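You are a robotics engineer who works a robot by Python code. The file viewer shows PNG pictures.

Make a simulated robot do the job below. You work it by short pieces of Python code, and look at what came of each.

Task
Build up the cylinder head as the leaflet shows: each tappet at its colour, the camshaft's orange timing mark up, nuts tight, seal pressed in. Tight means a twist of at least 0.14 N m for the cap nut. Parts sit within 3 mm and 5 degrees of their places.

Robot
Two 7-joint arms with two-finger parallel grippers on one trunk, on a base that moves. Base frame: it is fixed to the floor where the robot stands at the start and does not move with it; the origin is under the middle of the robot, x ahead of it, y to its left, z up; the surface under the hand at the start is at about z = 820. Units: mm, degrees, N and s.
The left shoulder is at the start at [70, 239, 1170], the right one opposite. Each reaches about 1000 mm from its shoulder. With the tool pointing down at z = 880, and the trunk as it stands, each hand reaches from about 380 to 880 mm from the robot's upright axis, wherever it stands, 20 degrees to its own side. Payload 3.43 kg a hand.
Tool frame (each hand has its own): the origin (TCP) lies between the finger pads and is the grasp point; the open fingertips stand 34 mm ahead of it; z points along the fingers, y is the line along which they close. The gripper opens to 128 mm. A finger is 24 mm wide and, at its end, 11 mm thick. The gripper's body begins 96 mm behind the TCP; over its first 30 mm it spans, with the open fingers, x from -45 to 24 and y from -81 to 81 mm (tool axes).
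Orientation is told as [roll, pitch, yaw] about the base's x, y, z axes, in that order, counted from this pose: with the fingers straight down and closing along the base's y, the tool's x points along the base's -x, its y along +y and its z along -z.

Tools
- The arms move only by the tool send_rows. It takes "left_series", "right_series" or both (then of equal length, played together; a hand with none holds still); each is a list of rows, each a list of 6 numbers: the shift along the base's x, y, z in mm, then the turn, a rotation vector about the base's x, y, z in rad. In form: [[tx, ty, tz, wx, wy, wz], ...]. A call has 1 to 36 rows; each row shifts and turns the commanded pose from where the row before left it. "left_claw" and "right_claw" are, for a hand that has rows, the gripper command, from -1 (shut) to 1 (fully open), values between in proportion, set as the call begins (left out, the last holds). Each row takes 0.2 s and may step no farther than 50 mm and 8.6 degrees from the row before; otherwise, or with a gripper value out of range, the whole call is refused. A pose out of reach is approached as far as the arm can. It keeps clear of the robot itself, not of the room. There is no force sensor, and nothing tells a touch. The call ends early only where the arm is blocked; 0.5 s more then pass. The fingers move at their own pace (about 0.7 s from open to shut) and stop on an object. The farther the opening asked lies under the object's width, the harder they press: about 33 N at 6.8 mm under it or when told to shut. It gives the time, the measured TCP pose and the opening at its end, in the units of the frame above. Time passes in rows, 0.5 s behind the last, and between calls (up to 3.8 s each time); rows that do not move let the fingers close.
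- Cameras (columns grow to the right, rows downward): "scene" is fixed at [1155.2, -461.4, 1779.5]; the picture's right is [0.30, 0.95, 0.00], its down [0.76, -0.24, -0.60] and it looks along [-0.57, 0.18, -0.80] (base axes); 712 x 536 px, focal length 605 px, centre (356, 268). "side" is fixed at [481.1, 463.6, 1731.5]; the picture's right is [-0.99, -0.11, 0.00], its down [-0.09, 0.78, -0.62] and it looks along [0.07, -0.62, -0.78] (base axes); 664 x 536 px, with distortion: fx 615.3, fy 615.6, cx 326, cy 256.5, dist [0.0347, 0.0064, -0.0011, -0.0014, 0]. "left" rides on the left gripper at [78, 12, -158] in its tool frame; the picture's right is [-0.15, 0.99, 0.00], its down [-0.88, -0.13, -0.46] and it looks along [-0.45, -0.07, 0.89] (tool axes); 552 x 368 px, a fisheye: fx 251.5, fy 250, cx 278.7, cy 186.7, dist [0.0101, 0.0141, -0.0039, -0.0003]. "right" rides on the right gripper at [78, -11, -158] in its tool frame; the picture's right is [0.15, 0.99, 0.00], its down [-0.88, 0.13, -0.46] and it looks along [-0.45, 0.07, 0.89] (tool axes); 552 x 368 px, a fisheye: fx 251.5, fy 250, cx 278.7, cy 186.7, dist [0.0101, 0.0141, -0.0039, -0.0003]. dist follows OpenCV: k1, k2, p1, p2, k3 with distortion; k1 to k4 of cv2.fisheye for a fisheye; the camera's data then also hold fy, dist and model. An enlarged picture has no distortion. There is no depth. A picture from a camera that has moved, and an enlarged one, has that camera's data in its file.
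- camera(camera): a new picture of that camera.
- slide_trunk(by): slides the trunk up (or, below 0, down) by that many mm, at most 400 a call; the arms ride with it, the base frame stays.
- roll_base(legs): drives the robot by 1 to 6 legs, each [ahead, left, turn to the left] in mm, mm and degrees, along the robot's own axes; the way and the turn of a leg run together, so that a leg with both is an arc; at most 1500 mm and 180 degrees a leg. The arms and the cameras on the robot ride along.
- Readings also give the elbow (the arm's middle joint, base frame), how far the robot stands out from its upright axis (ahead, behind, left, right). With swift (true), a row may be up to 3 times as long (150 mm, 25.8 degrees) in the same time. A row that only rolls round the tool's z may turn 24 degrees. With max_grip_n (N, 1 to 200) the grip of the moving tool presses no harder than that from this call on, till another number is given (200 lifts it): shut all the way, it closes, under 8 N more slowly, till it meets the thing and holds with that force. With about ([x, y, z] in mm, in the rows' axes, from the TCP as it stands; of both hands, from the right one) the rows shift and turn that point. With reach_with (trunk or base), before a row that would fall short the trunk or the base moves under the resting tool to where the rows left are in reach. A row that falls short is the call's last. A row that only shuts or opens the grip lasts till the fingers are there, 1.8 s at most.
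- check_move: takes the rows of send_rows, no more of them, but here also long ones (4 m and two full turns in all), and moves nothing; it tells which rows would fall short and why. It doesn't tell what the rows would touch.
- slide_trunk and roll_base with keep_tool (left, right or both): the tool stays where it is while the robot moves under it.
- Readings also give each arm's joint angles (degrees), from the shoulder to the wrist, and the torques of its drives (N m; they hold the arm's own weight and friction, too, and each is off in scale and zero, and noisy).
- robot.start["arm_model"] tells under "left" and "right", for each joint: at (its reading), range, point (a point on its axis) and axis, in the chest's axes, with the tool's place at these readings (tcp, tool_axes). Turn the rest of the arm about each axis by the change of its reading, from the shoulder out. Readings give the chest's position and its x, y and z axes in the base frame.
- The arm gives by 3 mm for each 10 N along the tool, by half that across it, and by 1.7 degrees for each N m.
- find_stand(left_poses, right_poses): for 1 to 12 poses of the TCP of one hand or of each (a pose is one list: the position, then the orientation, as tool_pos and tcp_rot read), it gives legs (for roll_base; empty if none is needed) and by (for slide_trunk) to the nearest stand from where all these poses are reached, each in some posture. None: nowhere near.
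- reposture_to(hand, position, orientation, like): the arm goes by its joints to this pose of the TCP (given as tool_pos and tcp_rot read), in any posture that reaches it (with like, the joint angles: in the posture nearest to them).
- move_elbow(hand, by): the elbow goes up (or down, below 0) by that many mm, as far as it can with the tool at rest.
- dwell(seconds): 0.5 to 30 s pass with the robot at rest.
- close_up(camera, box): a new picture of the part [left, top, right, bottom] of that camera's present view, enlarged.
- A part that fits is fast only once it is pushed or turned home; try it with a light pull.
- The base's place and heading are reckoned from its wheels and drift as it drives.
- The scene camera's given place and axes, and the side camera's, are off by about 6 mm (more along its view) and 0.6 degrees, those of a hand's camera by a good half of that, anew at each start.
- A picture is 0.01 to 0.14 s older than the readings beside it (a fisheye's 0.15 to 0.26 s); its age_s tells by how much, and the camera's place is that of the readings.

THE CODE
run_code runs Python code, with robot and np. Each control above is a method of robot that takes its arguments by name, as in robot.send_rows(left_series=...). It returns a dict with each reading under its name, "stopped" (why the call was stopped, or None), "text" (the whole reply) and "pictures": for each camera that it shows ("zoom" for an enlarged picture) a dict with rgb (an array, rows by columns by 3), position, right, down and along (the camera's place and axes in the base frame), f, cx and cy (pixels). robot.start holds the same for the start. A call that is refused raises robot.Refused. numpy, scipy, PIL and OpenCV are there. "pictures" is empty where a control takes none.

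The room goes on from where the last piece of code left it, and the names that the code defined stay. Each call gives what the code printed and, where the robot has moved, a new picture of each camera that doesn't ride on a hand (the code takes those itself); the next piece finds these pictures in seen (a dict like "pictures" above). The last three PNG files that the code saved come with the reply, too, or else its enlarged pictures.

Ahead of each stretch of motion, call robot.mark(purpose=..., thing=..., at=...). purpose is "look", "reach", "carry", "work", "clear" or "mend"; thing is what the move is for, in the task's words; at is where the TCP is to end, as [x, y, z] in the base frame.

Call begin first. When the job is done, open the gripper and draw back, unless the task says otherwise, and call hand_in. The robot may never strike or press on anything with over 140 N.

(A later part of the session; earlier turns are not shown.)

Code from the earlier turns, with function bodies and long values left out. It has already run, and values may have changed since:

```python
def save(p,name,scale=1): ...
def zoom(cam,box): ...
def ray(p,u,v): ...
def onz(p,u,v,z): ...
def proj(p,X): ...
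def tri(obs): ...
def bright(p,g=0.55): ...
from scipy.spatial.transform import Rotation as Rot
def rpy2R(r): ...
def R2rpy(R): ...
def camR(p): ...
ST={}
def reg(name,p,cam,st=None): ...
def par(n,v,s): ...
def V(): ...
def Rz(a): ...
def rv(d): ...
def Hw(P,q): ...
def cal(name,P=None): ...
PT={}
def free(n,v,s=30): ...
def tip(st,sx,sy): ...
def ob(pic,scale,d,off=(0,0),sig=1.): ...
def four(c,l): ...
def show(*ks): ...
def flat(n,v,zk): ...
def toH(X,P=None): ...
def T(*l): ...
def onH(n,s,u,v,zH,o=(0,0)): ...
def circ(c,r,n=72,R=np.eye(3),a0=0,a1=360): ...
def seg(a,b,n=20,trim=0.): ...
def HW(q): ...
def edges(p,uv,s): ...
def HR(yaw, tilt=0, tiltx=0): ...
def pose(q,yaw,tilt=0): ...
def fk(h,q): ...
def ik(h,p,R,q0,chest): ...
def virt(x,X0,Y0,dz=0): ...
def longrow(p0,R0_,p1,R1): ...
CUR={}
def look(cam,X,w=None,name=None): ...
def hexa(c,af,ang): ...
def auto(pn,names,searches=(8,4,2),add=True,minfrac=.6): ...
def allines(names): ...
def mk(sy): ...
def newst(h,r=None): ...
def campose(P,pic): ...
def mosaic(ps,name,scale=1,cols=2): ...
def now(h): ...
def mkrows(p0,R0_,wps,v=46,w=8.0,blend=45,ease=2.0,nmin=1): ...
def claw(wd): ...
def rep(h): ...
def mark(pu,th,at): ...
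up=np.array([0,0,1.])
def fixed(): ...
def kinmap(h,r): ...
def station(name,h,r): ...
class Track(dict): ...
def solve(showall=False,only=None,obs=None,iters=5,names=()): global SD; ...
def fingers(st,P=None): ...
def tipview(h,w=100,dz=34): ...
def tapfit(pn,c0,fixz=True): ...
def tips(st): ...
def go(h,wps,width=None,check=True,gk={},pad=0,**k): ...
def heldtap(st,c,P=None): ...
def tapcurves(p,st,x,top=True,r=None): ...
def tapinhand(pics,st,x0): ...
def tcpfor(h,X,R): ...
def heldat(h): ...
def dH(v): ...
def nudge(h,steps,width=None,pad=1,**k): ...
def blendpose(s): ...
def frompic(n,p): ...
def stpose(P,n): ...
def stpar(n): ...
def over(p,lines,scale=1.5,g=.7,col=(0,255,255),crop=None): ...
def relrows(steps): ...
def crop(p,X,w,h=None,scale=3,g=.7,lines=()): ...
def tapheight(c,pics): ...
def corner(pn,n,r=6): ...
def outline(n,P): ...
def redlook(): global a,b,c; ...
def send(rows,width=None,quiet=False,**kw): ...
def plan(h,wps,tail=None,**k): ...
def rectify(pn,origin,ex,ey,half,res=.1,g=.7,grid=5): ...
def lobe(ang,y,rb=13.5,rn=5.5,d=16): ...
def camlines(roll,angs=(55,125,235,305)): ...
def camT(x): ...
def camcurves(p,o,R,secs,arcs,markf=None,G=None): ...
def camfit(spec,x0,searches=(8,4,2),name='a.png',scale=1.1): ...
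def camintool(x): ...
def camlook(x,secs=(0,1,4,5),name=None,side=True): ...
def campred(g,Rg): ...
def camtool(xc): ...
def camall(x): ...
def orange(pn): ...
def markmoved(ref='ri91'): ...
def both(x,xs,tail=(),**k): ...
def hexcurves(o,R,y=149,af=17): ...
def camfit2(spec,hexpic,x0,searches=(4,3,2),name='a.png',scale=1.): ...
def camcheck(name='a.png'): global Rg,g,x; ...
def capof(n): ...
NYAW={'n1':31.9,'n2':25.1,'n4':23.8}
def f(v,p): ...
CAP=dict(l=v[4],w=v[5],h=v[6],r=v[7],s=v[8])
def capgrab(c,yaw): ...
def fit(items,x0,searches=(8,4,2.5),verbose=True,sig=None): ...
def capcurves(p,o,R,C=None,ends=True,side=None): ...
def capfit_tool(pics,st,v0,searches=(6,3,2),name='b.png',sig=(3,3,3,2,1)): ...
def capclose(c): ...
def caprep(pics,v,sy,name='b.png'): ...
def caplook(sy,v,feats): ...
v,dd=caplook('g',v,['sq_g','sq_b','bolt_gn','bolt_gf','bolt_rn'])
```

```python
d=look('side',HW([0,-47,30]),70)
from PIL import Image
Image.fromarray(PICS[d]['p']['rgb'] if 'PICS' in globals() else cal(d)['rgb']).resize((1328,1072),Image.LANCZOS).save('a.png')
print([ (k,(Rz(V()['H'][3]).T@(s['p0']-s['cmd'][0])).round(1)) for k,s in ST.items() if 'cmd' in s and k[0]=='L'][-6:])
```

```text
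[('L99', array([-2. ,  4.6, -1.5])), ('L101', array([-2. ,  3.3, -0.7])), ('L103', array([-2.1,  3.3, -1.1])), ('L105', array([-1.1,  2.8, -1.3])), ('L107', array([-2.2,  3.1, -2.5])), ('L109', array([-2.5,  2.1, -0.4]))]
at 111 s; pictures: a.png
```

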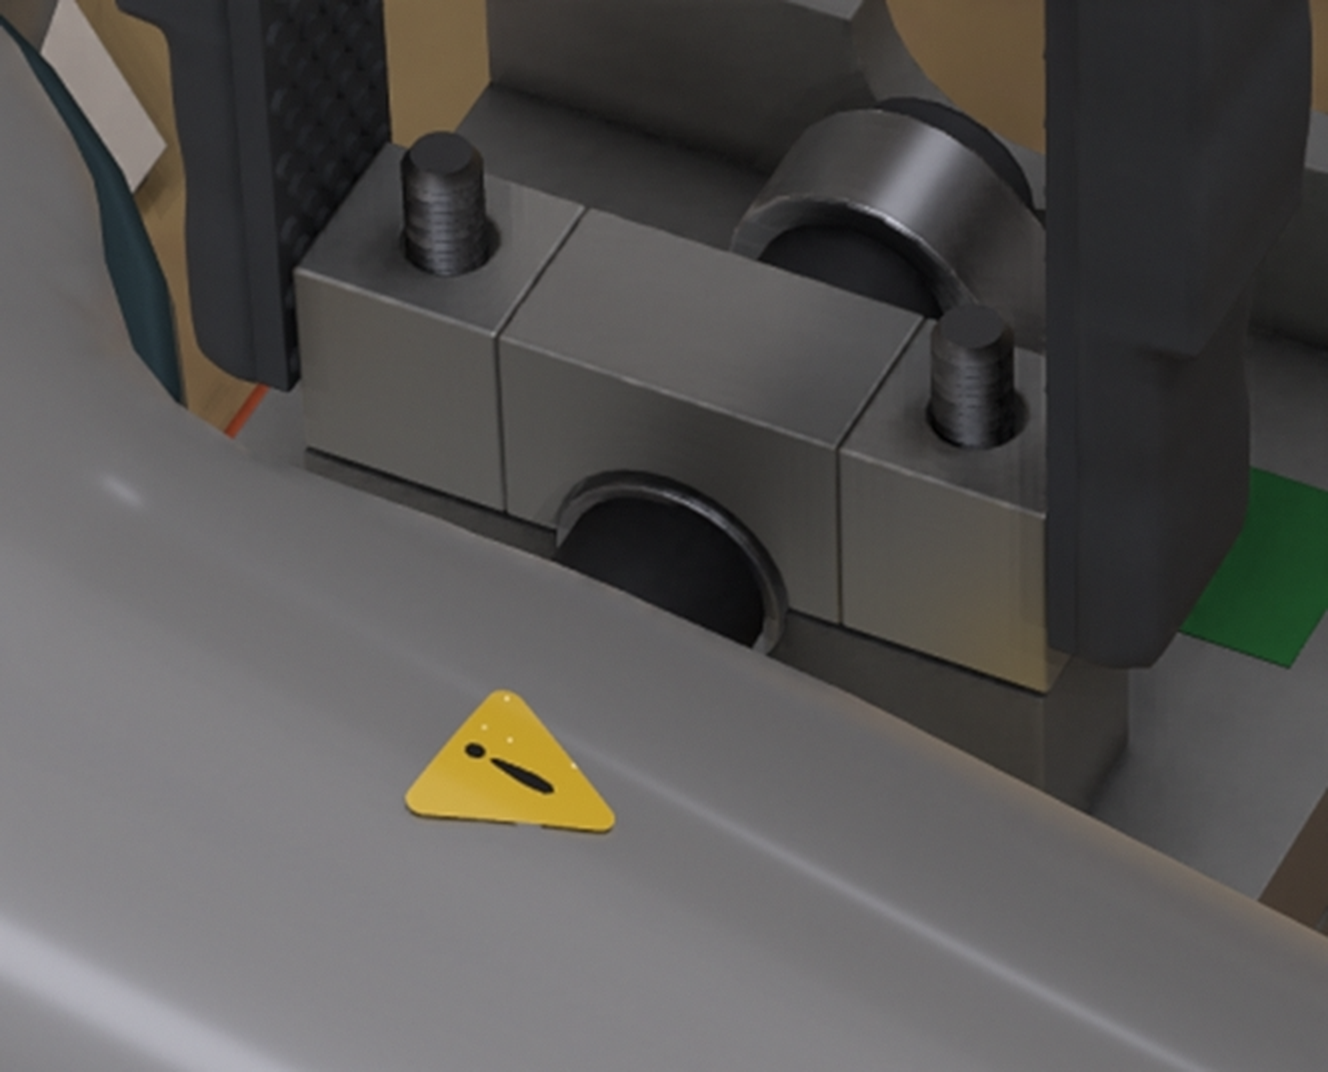

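```python
r=nudge('left',[(0.3,-0.4,-0.9),(0.1,-0.2,-0.7)],pad=0)
v,dd=caplook('g',v,['sq_g','sq_b','bolt_gn','bolt_gf','bolt_rn'])
d=look('side',HW([0,-47,30]),70)
Image.fromarray(cal(d)['rgb']).resize((1328,1072),Image.LANCZOS).save('b.png')
```

```text
t 111.8 L111 H [ -0.09 -57.61  66.82]  err [ 0.26 -0.22 -0.3 ] rot [-0.04 -0.01 -0.03] w 79.7 read-pic [-1.  -0.2  1.5] 
   q [100.4, 3.7, -97.4, 88.0, -79.5, 83.6, -7.0] tq [24.55, 2.38, 8.9, -1.88, 0.3, 0.97, -0.12] chest z 1167.7
   meas-cmd [-2.1  2.7 -0.6] [-0.08 -0.    0.17]
le143 sq_g(-1.4,-2.3|1.00) sq_b(-1.2,-2.0|1.00) bolt_gn(-1.0,-3.1|0.33)! bolt_gf(-1.8,-2.3|0.50)
rms 0.45 of 395 outliers [('L_cam', 'tb', [-1.1, 2.5]), ('le108', 'n2', [1.5, 2.8])]
   le143 3 rms 0.18
t 111.8 L111 H [ -0.47 -56.82  67.02]  err [-0.14  0.56 -0.17] rot [ 0.01  0.03 -0.03] w 79.7 read-pic [-1.  -0.2  1.5] 
   q [100.4, 3.7, -97.4, 88.0, -79.5, 83.6, -7.0] tq [24.55, 2.38, 8.9, -1.88, 0.3, 0.97, -0.12] chest z 1167.7
  fit [-0.68, 0.01, 17.75, 0.1, -0.05] n 321 med 0.26
hole bottoms - stud tops [[-0.56, 0.8, -35.49], [-0.47, 0.75, -35.53]] cap top [ -0.49 -56.16  49.27] tilt [ 0.04  0.04 -0.05]
at 112 s; pictures: scene, side, a.png, b.png
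```

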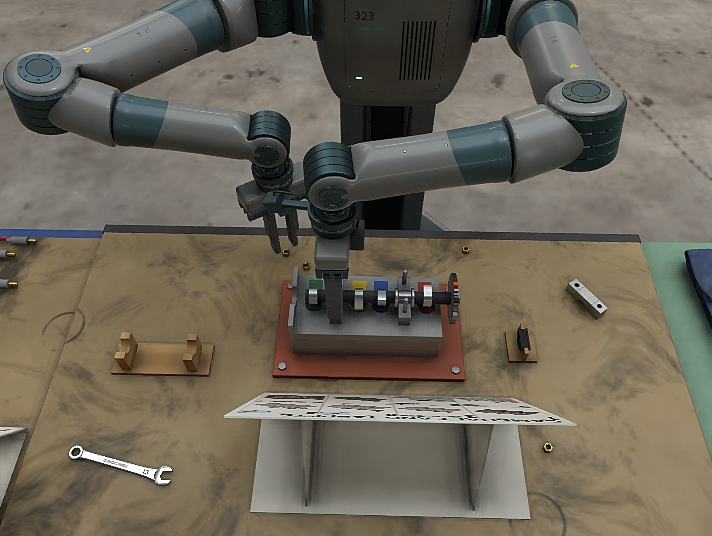

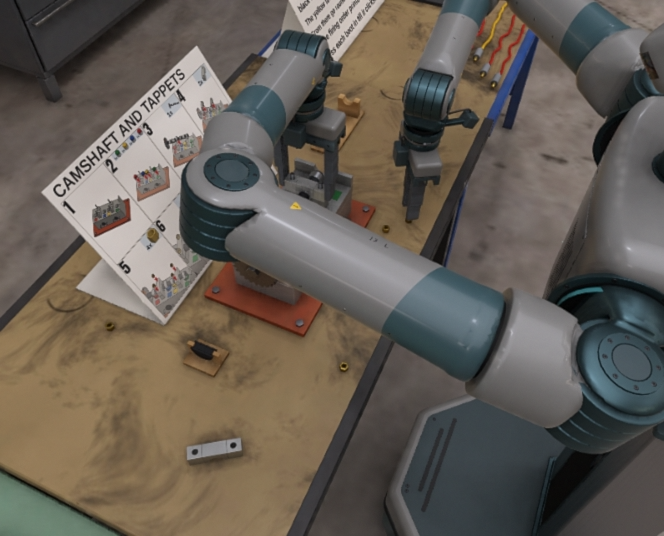

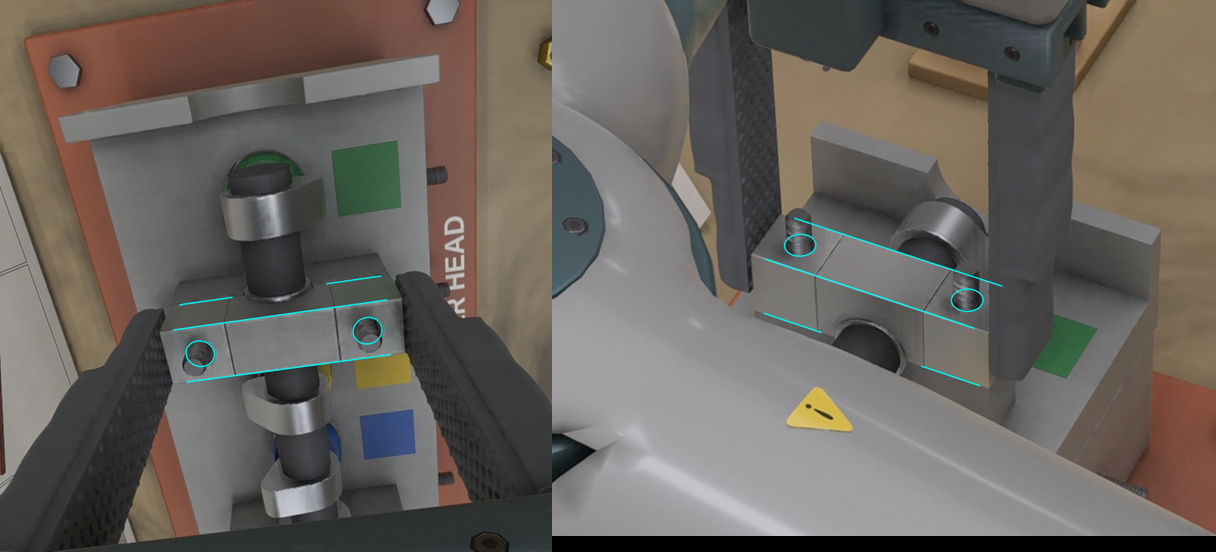

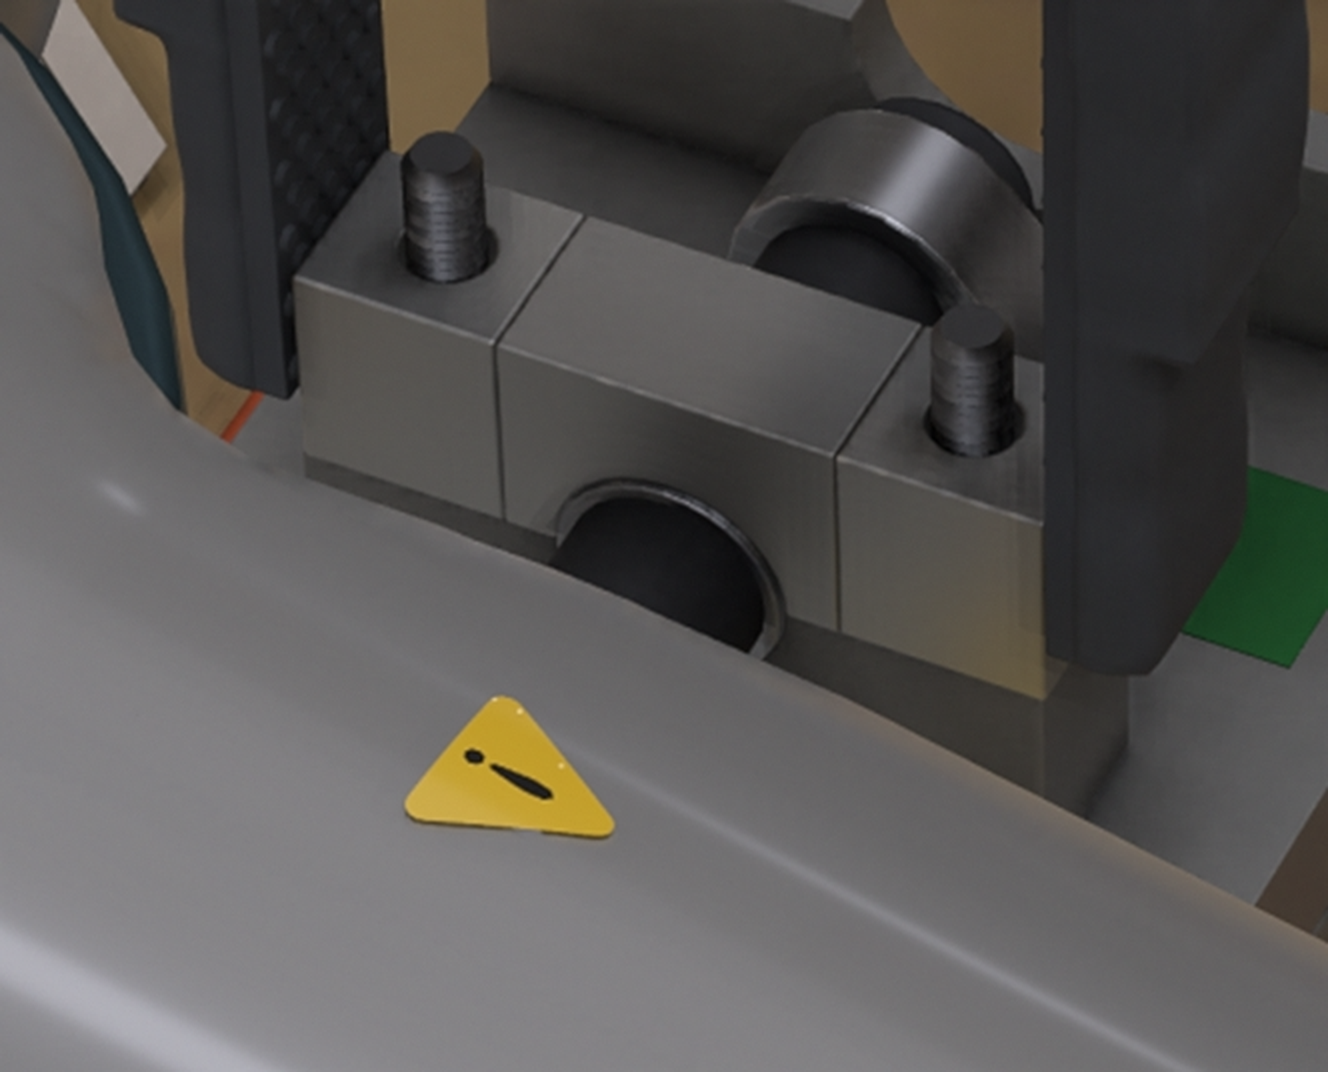

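```python
c2,y2=capof('c2'); print(c2,y2)
mark('clear','bearing cap',HW([-0.4,-57,115]))
send({'left':[[0.]*6]},{'left':96})
mark('reach','bearing cap',HW(c2+[0,0,18]))
r=go('left',[(HW([-0.4,-56.9,135]),None),(HW([-30,200,135]),HR(108)),(HW(c2+[0,0,110]),HR(y2)),(HW(c2+[0,0,47]),HR(y2))],tail=(5,3,1.5,.5))
fixed()
a=look('left',HW(c2),170); p,R=now('left'); v,(o,Rc)=capfit_tool([a],CUR['left'],[*(R.T@(HW(c2)-p)),0,0],(8,4,2),name='a.png',sig=(3,3,1,2,.3)); print(v,toH(o))
```

```text
[-70.18633063 402.96455483 -60.8908228 ] 124.88461387692843
t 112.9 L113 H [ -0.44 -56.03  65.8 ]  err [-0.1   1.35 -1.38] rot [0.32 0.14 0.02] w 95.8 read-pic [-0.2  0.2 -1.8] 
   q [100.3, 3.6, -97.6, 87.9, -79.6, 83.7, -6.9] tq [26.29, 1.96, 10.31, -2.83, 0.15, 0.24, 0.03] chest z 1167.7
   meas-cmd [-2.4  4.2 -1.6] [0.28 0.13 0.22]
t 117.7 L115 H [-68.42 402.03 -13.76]  err [ 1.76 -0.94  0.14] rot [ 0.16 -0.21 -0.01] w 95.8 read-pic [1.1 0.2 1. ] 
   q [97.9, 64.8, -106.5, 119.9, -92.3, 80.1, -0.5] tq [17.4, -2.48, 10.24, -0.48, 0.14, 0.2, 0.17] chest z 1168.6
   meas-cmd [-1.1  3.2 -1.4] [0.31 0.06 0.2 ]
  fit [-0.44, 1.99, 47.03, 0.05, 0.22] n 168 med 0.14
[-0.43965487  1.98944252 47.02507234  0.05229536  0.22026623] [-70.1290178  401.38376973 -60.78946272]
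at 118 s; pictures: scene, side, a.png
```

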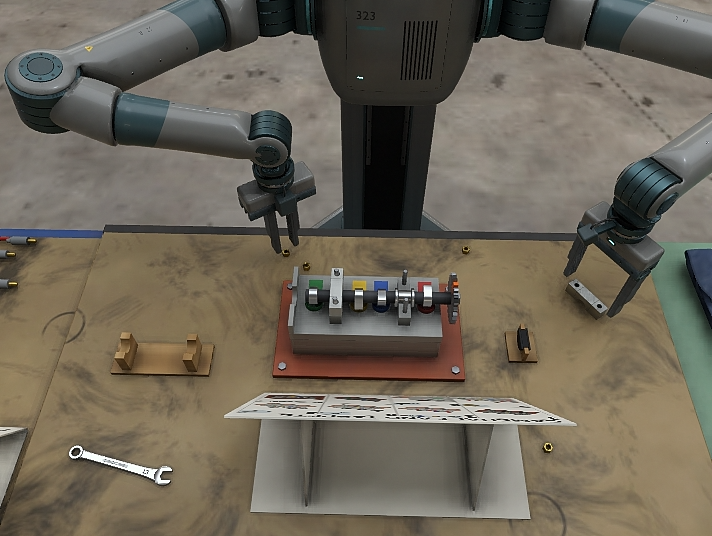

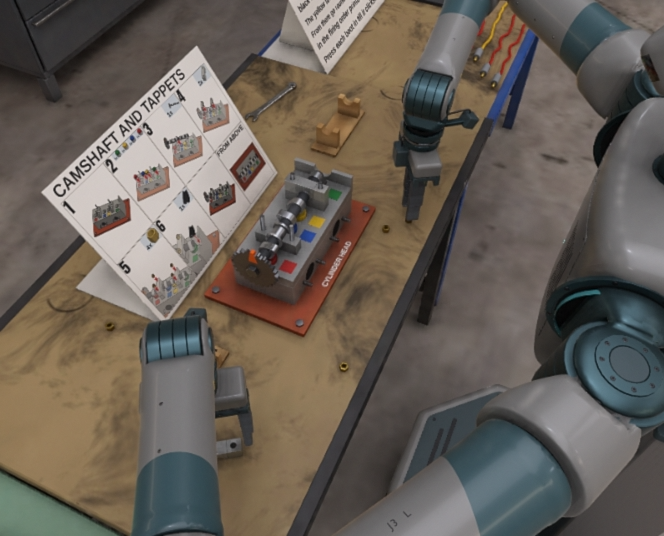

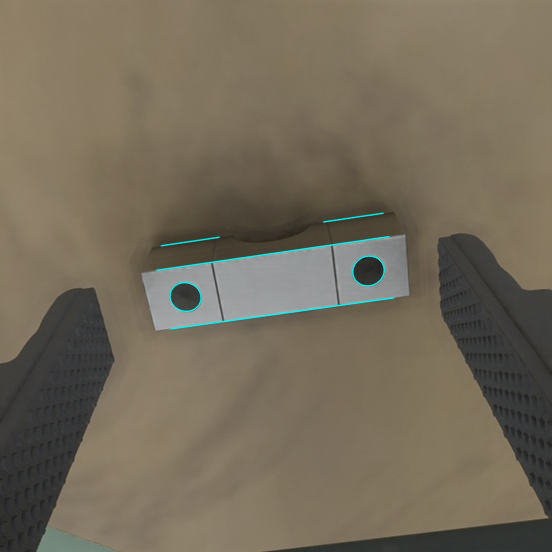

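```python
P=V()
NV={n:[look('side',PT[n](P),60),look('scene',PT[n](P),60)] for n in('n3','n4')}
hv=[look('side',HW([0,-57,50]),100),look('scene',HW([0,-57,50]),100),look('side',HW([0,57,50]),100),look('scene',HW([0,57,50]),100)]
mosaic([cal(k)['rgb'] for k in NV['n3']+NV['n4']],'b.png',cols=2)
c=toH(o); p,R=now('left')
r=go('left',[(HW(c+[0,0,18])+0.25*(p-HW(c+[0,0,47])),HR(y2))],v=14,tail=(2,.7))
v=capclose(c)
a=look('left',HW(c),170); v,(o,Rc)=capfit_tool([a],CUR['left'],v,(6,3,2),name='a.png',sig=(3,3,1,2,.3)); print(v)
```

```text
t 119.3 L117 H [-69.58 401.45 -44.05]  err [ 0.13 -0.09 -1.27] rot [ 0.13 -0.26 -0.06] w 95.8 read-pic [-0.9  1.4 -1.7] 
   q [94.5, 64.3, -107.4, 119.4, -95.4, 77.4, 0.2] tq [16.48, -1.34, 9.54, -0.14, -0.11, 0.13, 0.03] chest z 1168.6
   meas-cmd [-1.   3.1 -2.7] [ 0.44 -0.2   0.14]
  fit [-1.26, -0.26, 17.8, 0.09, 0.21] n 168 med 0.16
t 120.2 L119 H [-69.57 401.48 -44.24]  err [ 0.13 -0.07 -1.46] rot [ 0.14 -0.25 -0.05] w 79.7 read-pic [-0.9  1.3 -1.7] 
   q [94.5, 64.3, -107.4, 119.4, -95.4, 77.4, 0.2] tq [17.2, -0.78, 10.04, 0.2, 0.31, 0.07, 0.08] chest z 1168.6
   meas-cmd [-1.   3.1 -2.9] [ 0.44 -0.19  0.15]
  fit [-2.17, 0.01, 17.09, 0.07, 0.27] n 168 med 0.18
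[-2.16842600e+00  5.99961764e-03  1.70943579e+01  6.68565940e-02
  2.74556995e-01]
at 120 s; pictures: scene, side, b.png, a.png
```

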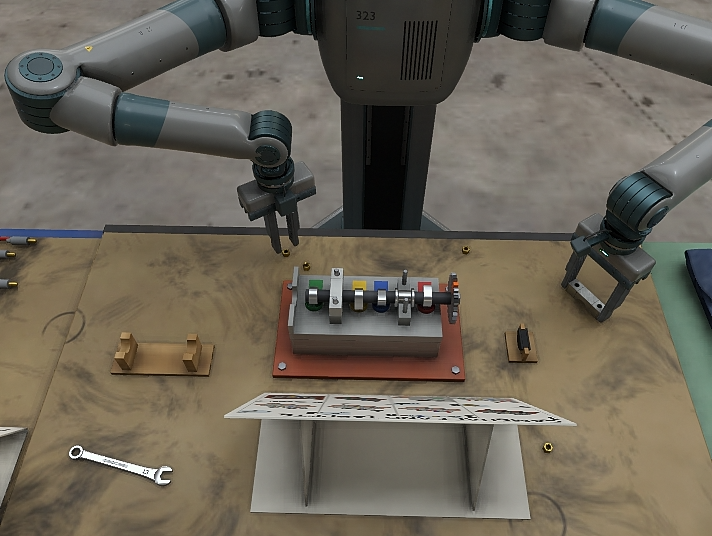

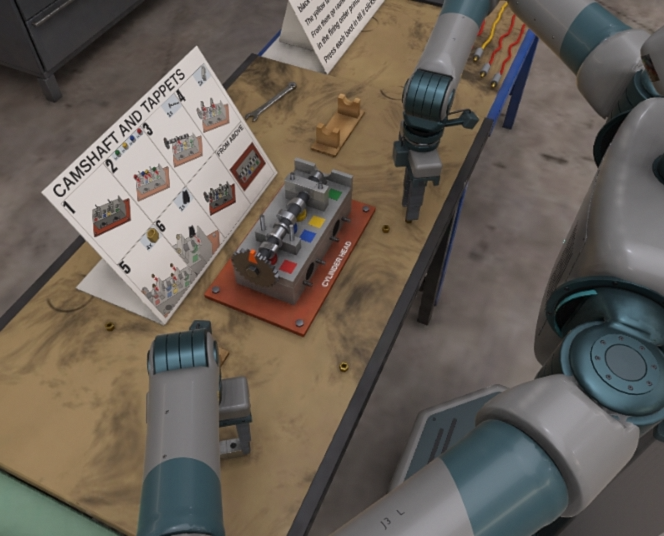

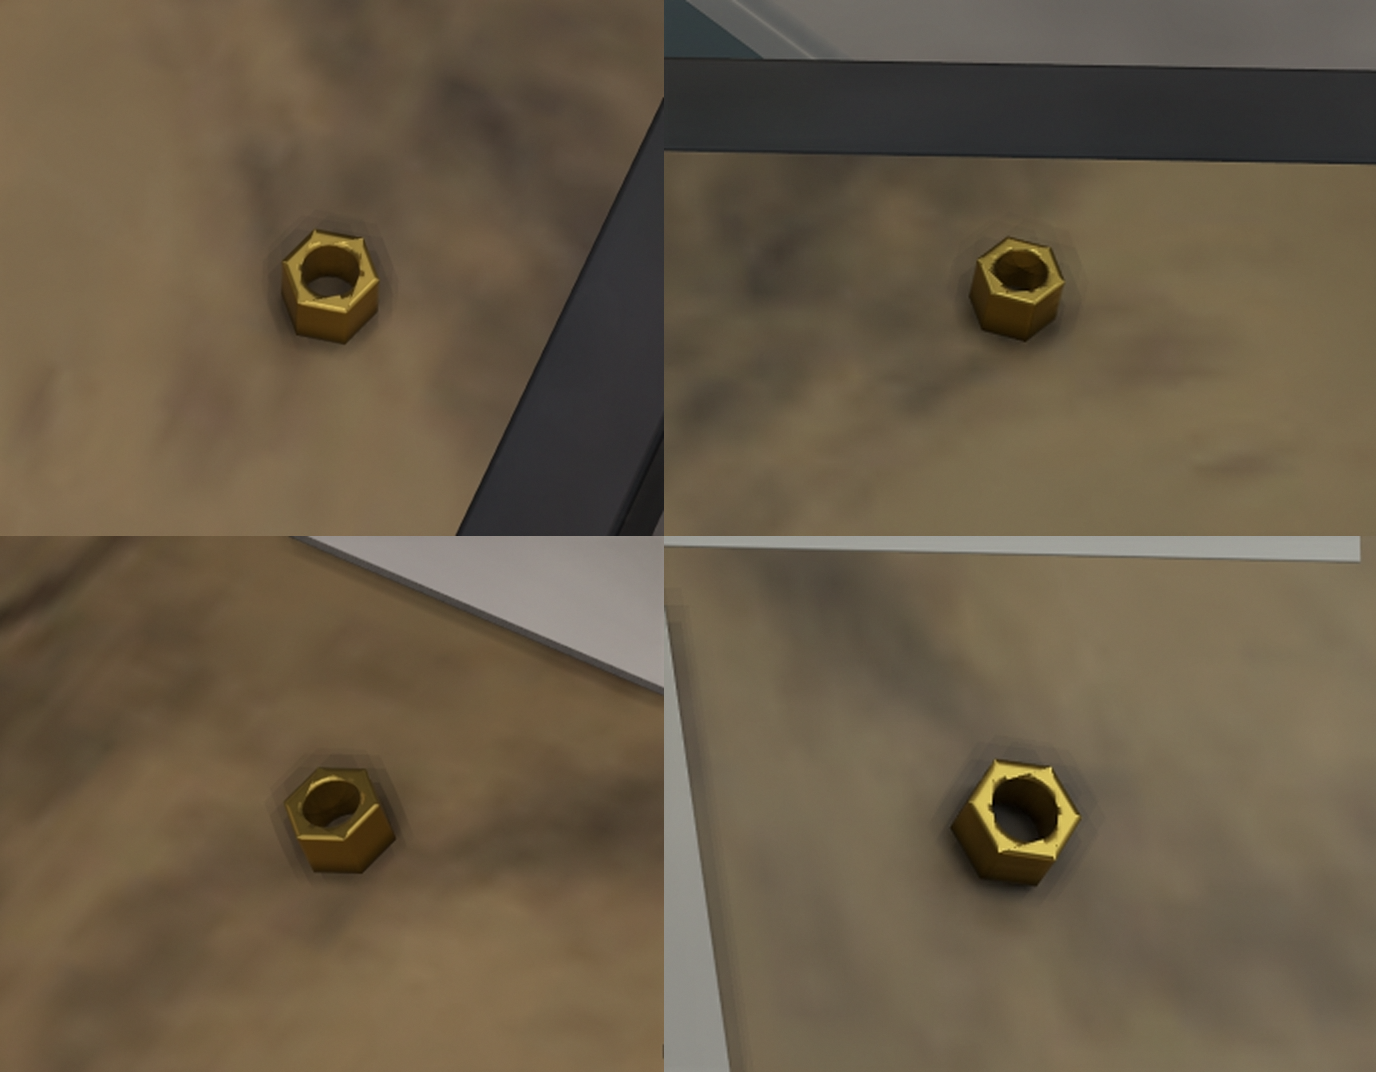

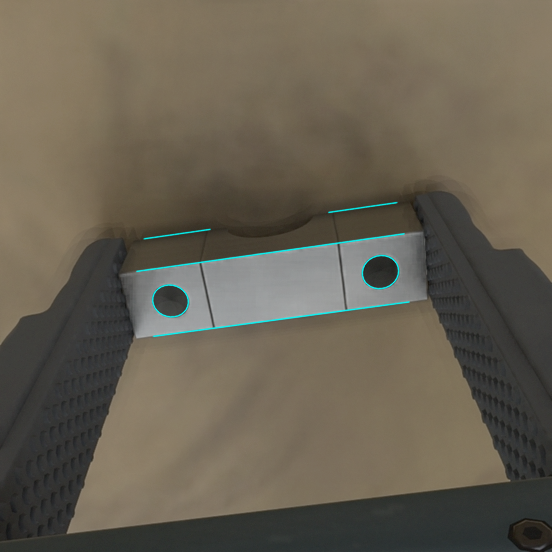

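```python
Rt=HR(90); T=HW([0,57,92.5])-Rt@v[:3]; print(toH(T))
mark('carry','bearing cap',HW([0,57,49])-Rt@v[:3])
p,R=now('left'); q=toH(p)
r=go('left',[(HW([q[0],q[1],60]),None),(HW([-40,250,140]),HR(108)),(T+up*30,Rt,25),(T,Rt)],tail=(5,3,1.5,.5))
v,dd=caplook('r',v,['sq_y','sq_b','sq_g','bolt_gn','bolt_gf'])
```

```text
[5.99961764e-03 5.48315740e+01 1.09594358e+02]
t 124.7 L121 H [ -1.1   54.61 110.12]  err [-1.11 -0.22  0.53] rot [-0.14  0.49 -0.07] w 79.7 read-pic [-0.7  0.5 -0.2] 
   q [103.2, 18.1, -94.9, 98.9, -77.5, 87.2, -10.2] tq [25.62, 1.94, 10.61, -1.91, 0.08, 0.24, 0.16] chest z 1169.4
   meas-cmd [-1.7  3.  -2.4] [0.13 0.07 0.08]
le157 sq_y(3.4,3.4|1.00) sq_b(3.2,3.0|1.00)
rms 0.45 of 397 outliers [('L_cam', 'tb', [-1.1, 2.5]), ('le108', 'n2', [1.6, 2.9])]
   le157 2 rms 0.36
t 124.7 L121 H [-9.0000e-02  5.3380e+01  1.0992e+02]  err [-0.08 -1.39  0.22] rot [-0.19  0.42 -0.02] w 79.7 read-pic [-0.7  0.5 -0.2] 
   q [103.2, 18.1, -94.9, 98.9, -77.5, 87.2, -10.2] tq [25.62, 1.94, 10.61, -1.91, 0.08, 0.24, 0.16] chest z 1169.4
  fit [-2.19, 0.11, 17.08, -0.07, 0.31] n 333 med 0.27
hole bottoms - stud tops [[-0.54, -1.67, 8.25], [-0.46, -1.62, 7.83]] cap top [-0.32 55.52 92.83] tilt [0.42 0.5  0.05]
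at 125 s; pictures: scene, side, a.png
```

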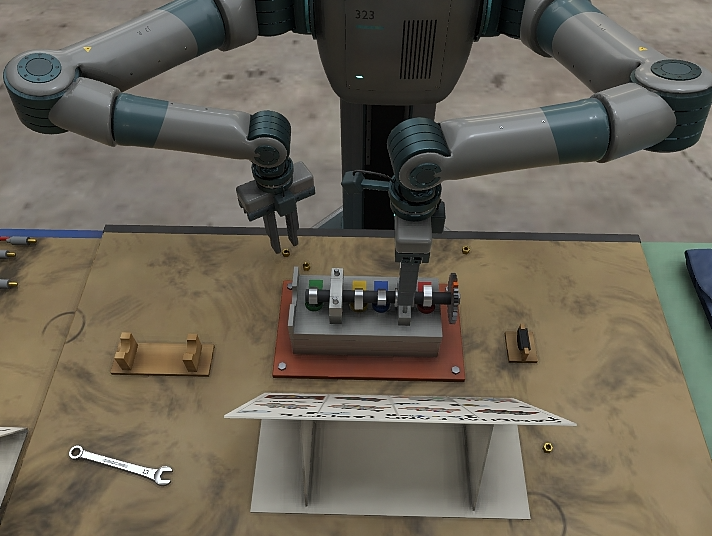

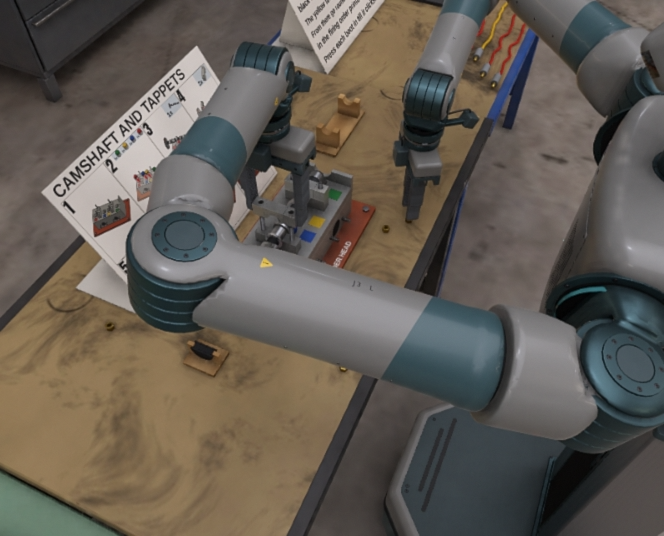

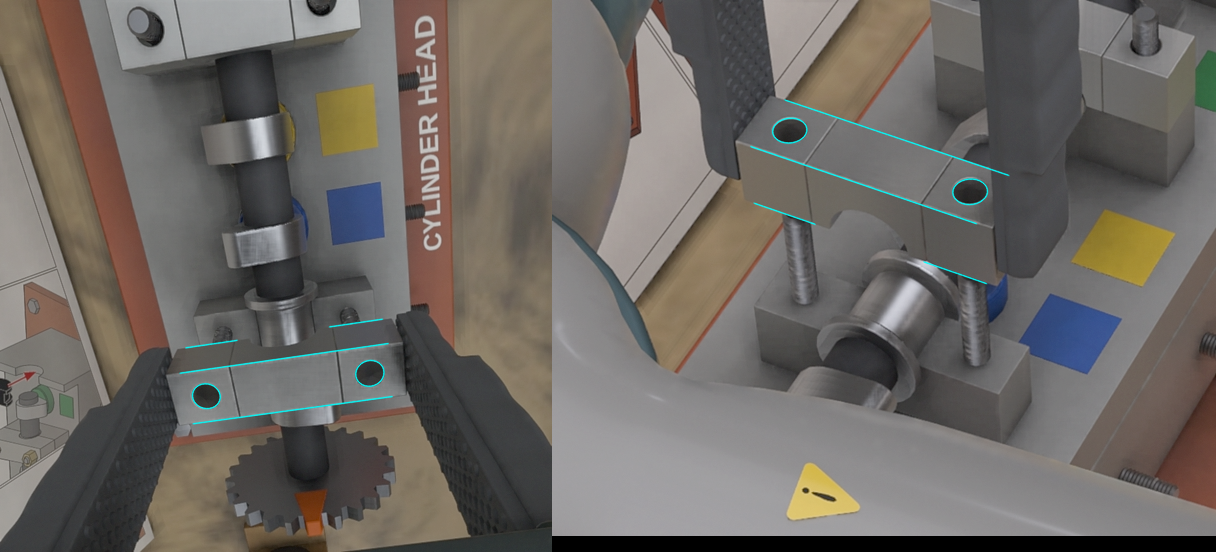

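```python
r=nudge('left',[(0.35,1.15,-2.5,-0.3,-0.3,0),(0,0,-2.2),(0,0,-0.8)],pad=0)
v,dd=caplook('r',v,['sq_y','sq_b'])
```

```text
t 125.9 L123 H [ -1.51  55.65 104.  ]  err [-1.77  1.12 -0.42] rot [ 0.31 -0.11  0.  ] w 79.7 read-pic [ 1.3 -0.2  0.6] 
   q [102.8, 18.4, -95.3, 99.6, -78.4, 86.7, -9.8] tq [26.02, 1.52, 10.62, -2.27, 0.1, 0.13, 0.09] chest z 1169.4
   meas-cmd [-2.5  3.  -3. ] [ 0.38 -0.1   0.13]
le159 sq_y(2.6,-2.2|1.00) sq_b(2.5,-2.1|1.00)
rms 0.45 of 399 outliers [('L_cam', 'tb', [-1.1, 2.5]), ('le108', 'n2', [1.6, 2.9])]
   le159 2 rms 0.30
t 125.9 L123 H [ -0.56  56.22 104.05]  err [-0.85  1.69 -0.42] rot [ 0.34 -0.16  0.02] w 79.7 read-pic [ 1.3 -0.2  0.6] 
   q [102.8, 18.4, -95.3, 99.6, -78.4, 86.7, -9.8] tq [26.02, 1.52, 10.62, -2.27, 0.1, 0.13, 0.09] chest z 1169.4
  fit [-1.79, 0.18, 16.18, -0.05, 0.34] n 331 med 0.28
hole bottoms - stud tops [[-0.75, 0.79, 3.06], [-0.67, 0.83, 3.09]] cap top [-0.73 57.97 87.86] tilt [-0.03  0.49  0.05]
at 126 s; pictures: scene, side, a.png
```

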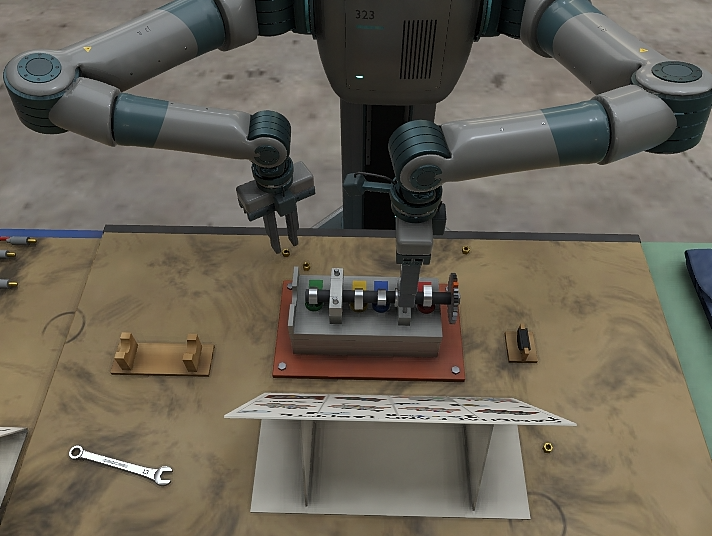

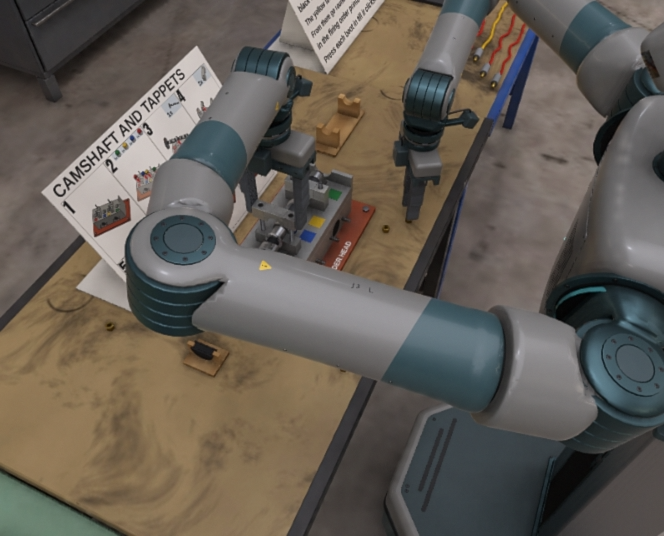

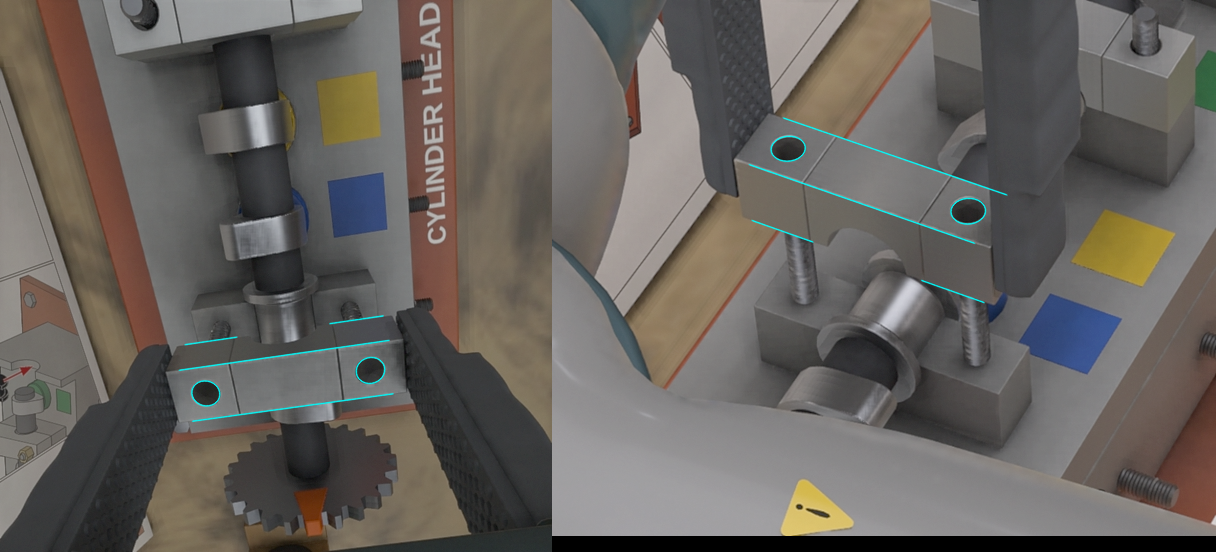

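```python
r=nudge('left',[(0.35,-0.3,-2.5),(0.1,0,-4),(0,0,-6),(0,0,-6),(0,0,-4),(0,0,-1.5)],pad=0)
v,dd=caplook('r',v,['sq_y','sq_b'])
```

```text
t 127.4 L125 H [ 0.11 55.   82.41]  err [ 0.21 -0.92  2.36] rot [ 0.03  0.01 -0.  ] w 79.7 read-pic [-0.2  1.6 -0.3] 
   q [101.6, 18.3, -97.1, 100.0, -79.9, 84.6, -9.6] tq [25.96, 0.89, 9.78, -2.28, 0.05, 0.26, 0.1] chest z 1169.4
   meas-cmd [-1.5  2.6 -0.7] [ 0.44 -0.13  0.14]
le161 sq_y(-0.5,-1.8|1.00) sq_b(-0.3,-1.5|1.00)
rms 0.45 of 401 outliers [('L_cam', 'tb', [-1.1, 2.5]), ('le108', 'n2', [1.6, 2.9])]
   le161 2 rms 0.12
t 127.4 L125 H [4.000e-02 5.554e+01 8.245e+01]  err [ 0.14 -0.39  2.41] rot [ 0.05  0.01 -0.02] w 79.7 read-pic [-0.2  1.6 -0.3] 
   q [101.6, 18.3, -97.1, 100.0, -79.9, 84.6, -9.6] tq [25.96, 0.89, 9.78, -2.28, 0.05, 0.26, 0.1] chest z 1169.4
  fit [-2.41, 0.0, 17.51, -0.06, 0.34] n 333 med 0.28
hole bottoms - stud tops [[0.02, 0.75, -19.85], [0.1, 0.79, -19.83]] cap top [5.000e-02 5.791e+01 6.494e+01] tilt [-0.02  0.44  0.03]
at 127 s; pictures: scene, side, a.png
```

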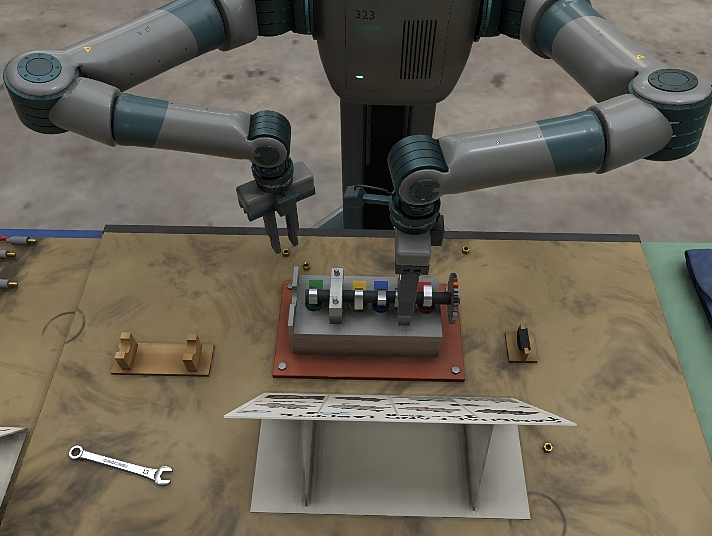

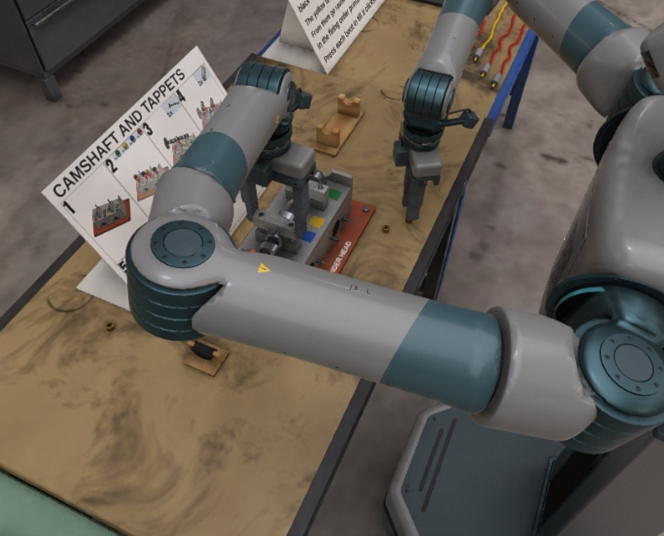

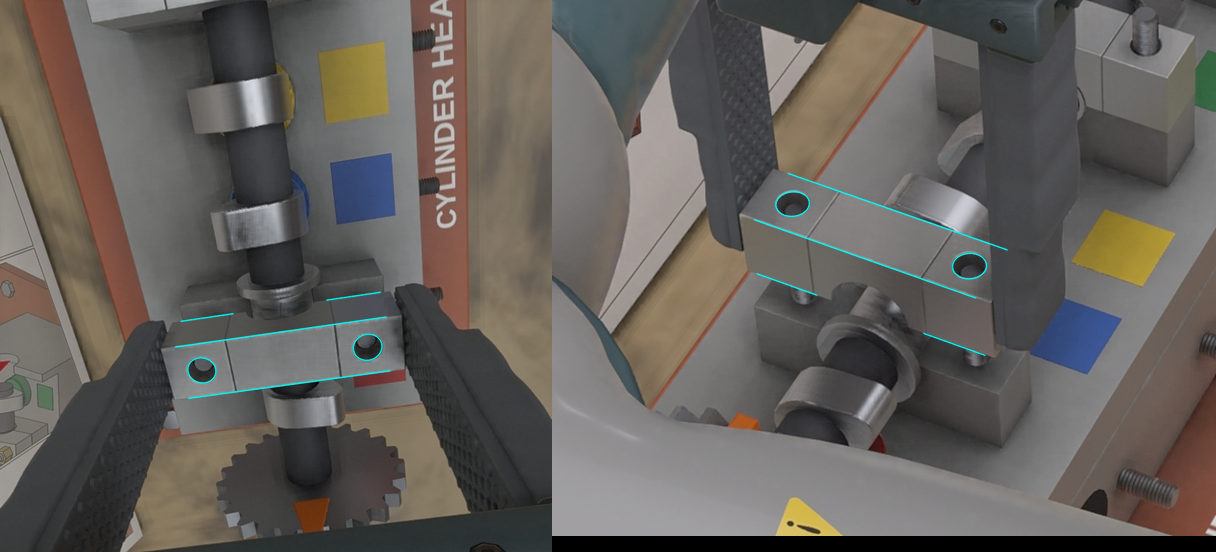

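```python
r=nudge('left',[(0,-0.4,-3,0,-0.2,0),(0,-0.1,-4.5),(0,0,-4.5),(0,0,-2.5),(0,0,-1.2),(0,0,-0.5)],pad=0)
v,dd=caplook('r',v,['sq_y','sq_b'])
d=look('side',HW([0,67,30]),70)
Image.fromarray(cal(d)['rgb']).resize((1328,1072),Image.LANCZOS).save('b.png')
```

```text
t 128.7 L127 H [ 0.12 54.58 66.  ]  err [ 0.08 -0.45 -0.26] rot [ 0.06  0.07 -0.08] w 79.7 read-pic [ 0.5  1.5 -0.1] 
   q [100.3, 18.2, -97.8, 100.2, -81.5, 83.7, -9.3] tq [23.56, 2.01, 8.8, -1.22, 0.12, 0.14, 0.12] chest z 1169.5
   meas-cmd [-1.4  2.6 -0.9] [ 0.52 -0.06  0.04]
le163 sq_y(0.8,-0.9|1.00) sq_b(0.7,-0.7|1.00)
rms 0.45 of 403 outliers [('L_cam', 'tb', [-1.1, 2.5]), ('le108', 'n2', [1.6, 2.9])]
   le163 2 rms 0.08
t 128.7 L127 H [ 0.36 54.8  65.98]  err [ 0.32 -0.23 -0.27] rot [ 0.07  0.06 -0.08] w 79.7 read-pic [ 0.5  1.5 -0.1] 
   q [100.3, 18.2, -97.8, 100.2, -81.5, 83.7, -9.3] tq [23.56, 2.01, 8.8, -1.22, 0.12, 0.14, 0.12] chest z 1169.5
  fit [-2.14, -0.02, 17.0, -0.12, 0.68] n 323 med 0.38
hole bottoms - stud tops [[0.46, -0.34, -35.89], [0.54, -0.32, -35.73]] cap top [ 0.44 56.92 48.97] tilt [-0.16  0.71  0.02]
at 129 s; pictures: scene, side, a.png, b.png
```

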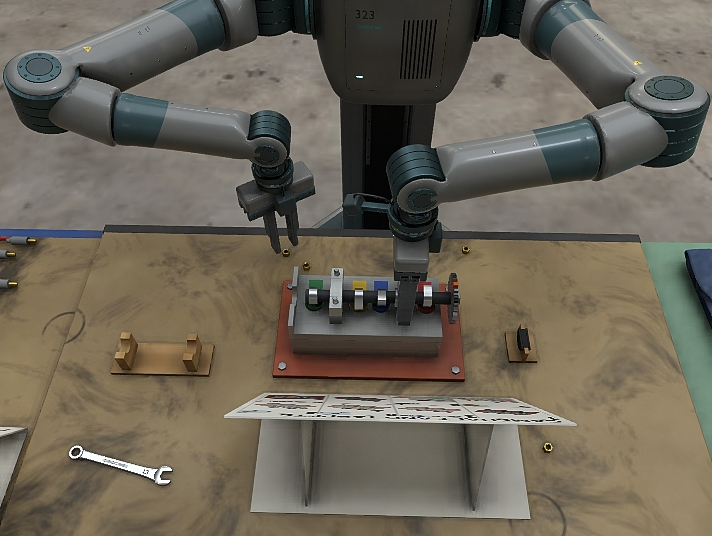

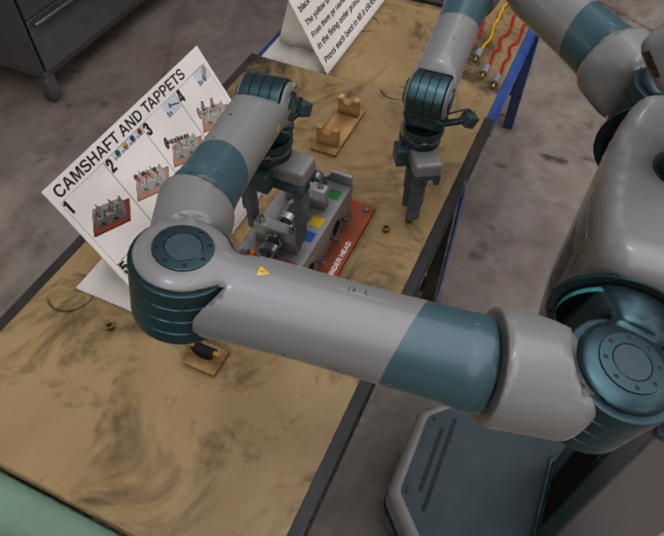

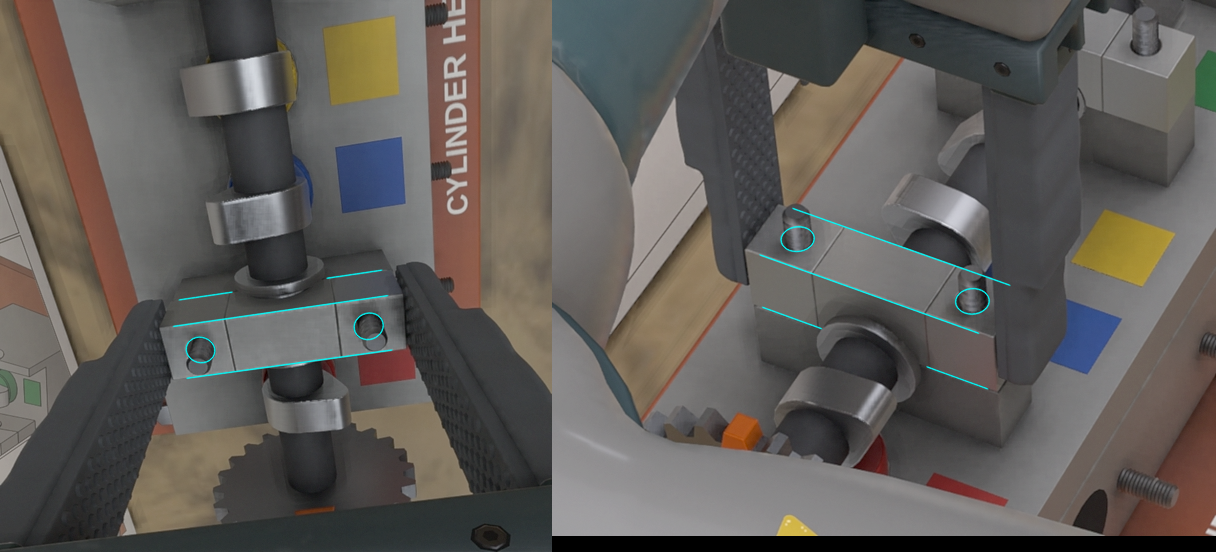

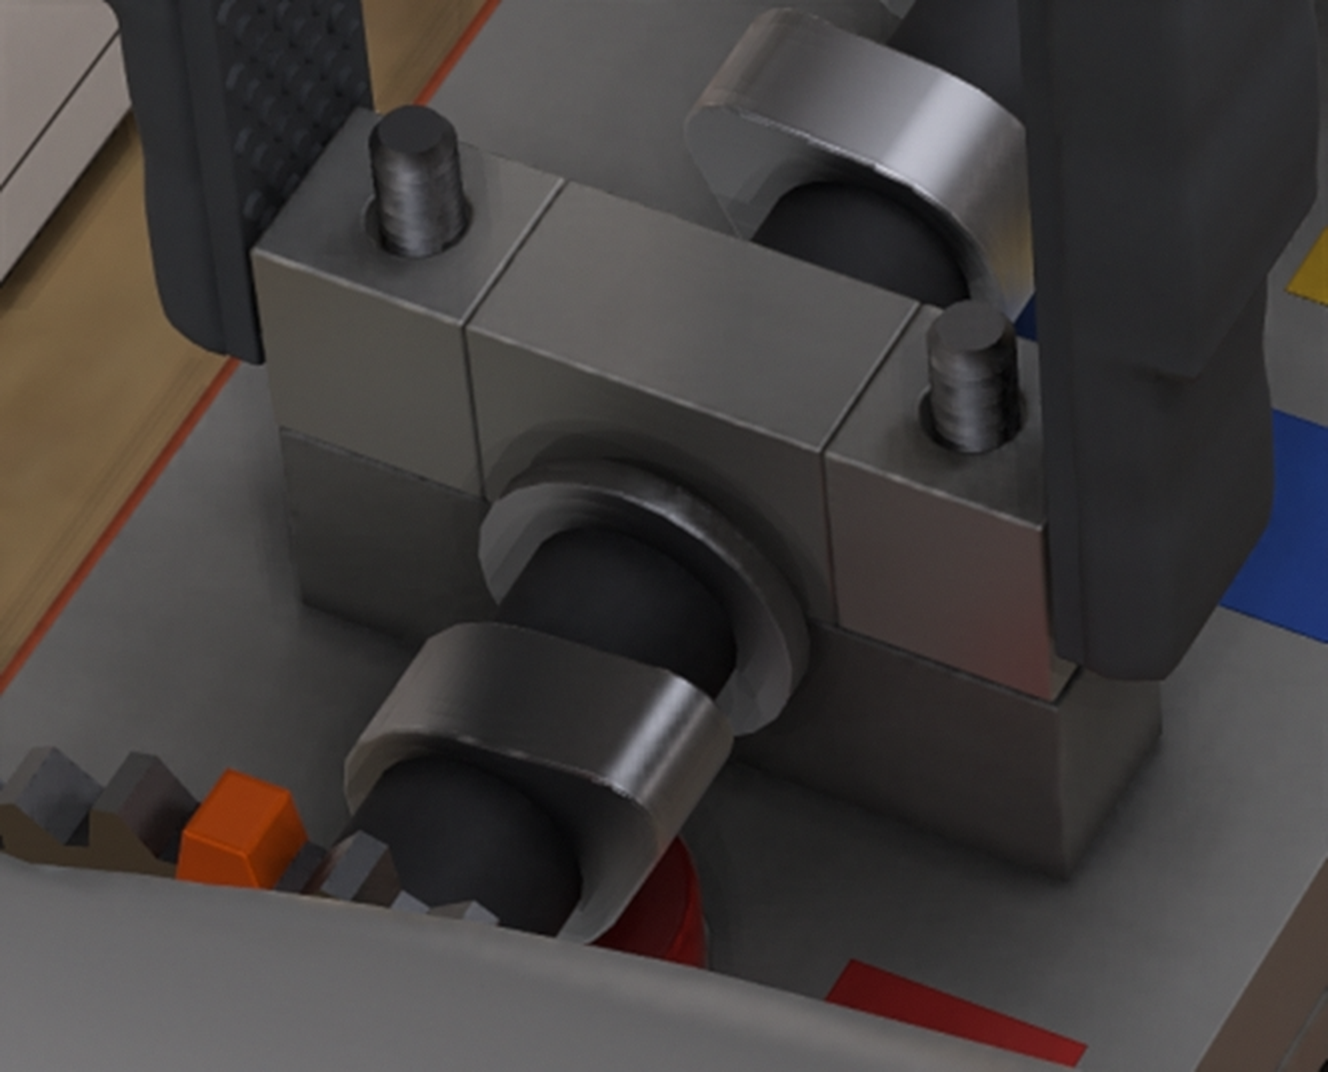

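```python
print(NYAW,{n:toH(PT[n](V())).round(2) for n in('n1','n2','n3','n4')})
```

```text
{'n1': 31.9, 'n2': 25.1, 'n4': 23.8} {'n1': array([-170.  , -166.79,  -75.04]), 'n2': array([-138.08, -123.73,  -75.04]), 'n3': array([-186.16,  189.92,  -75.04]), 'n4': array([212.56, 287.26, -75.04])}
at 129 s; pictures: none, as the robot has not moved
```

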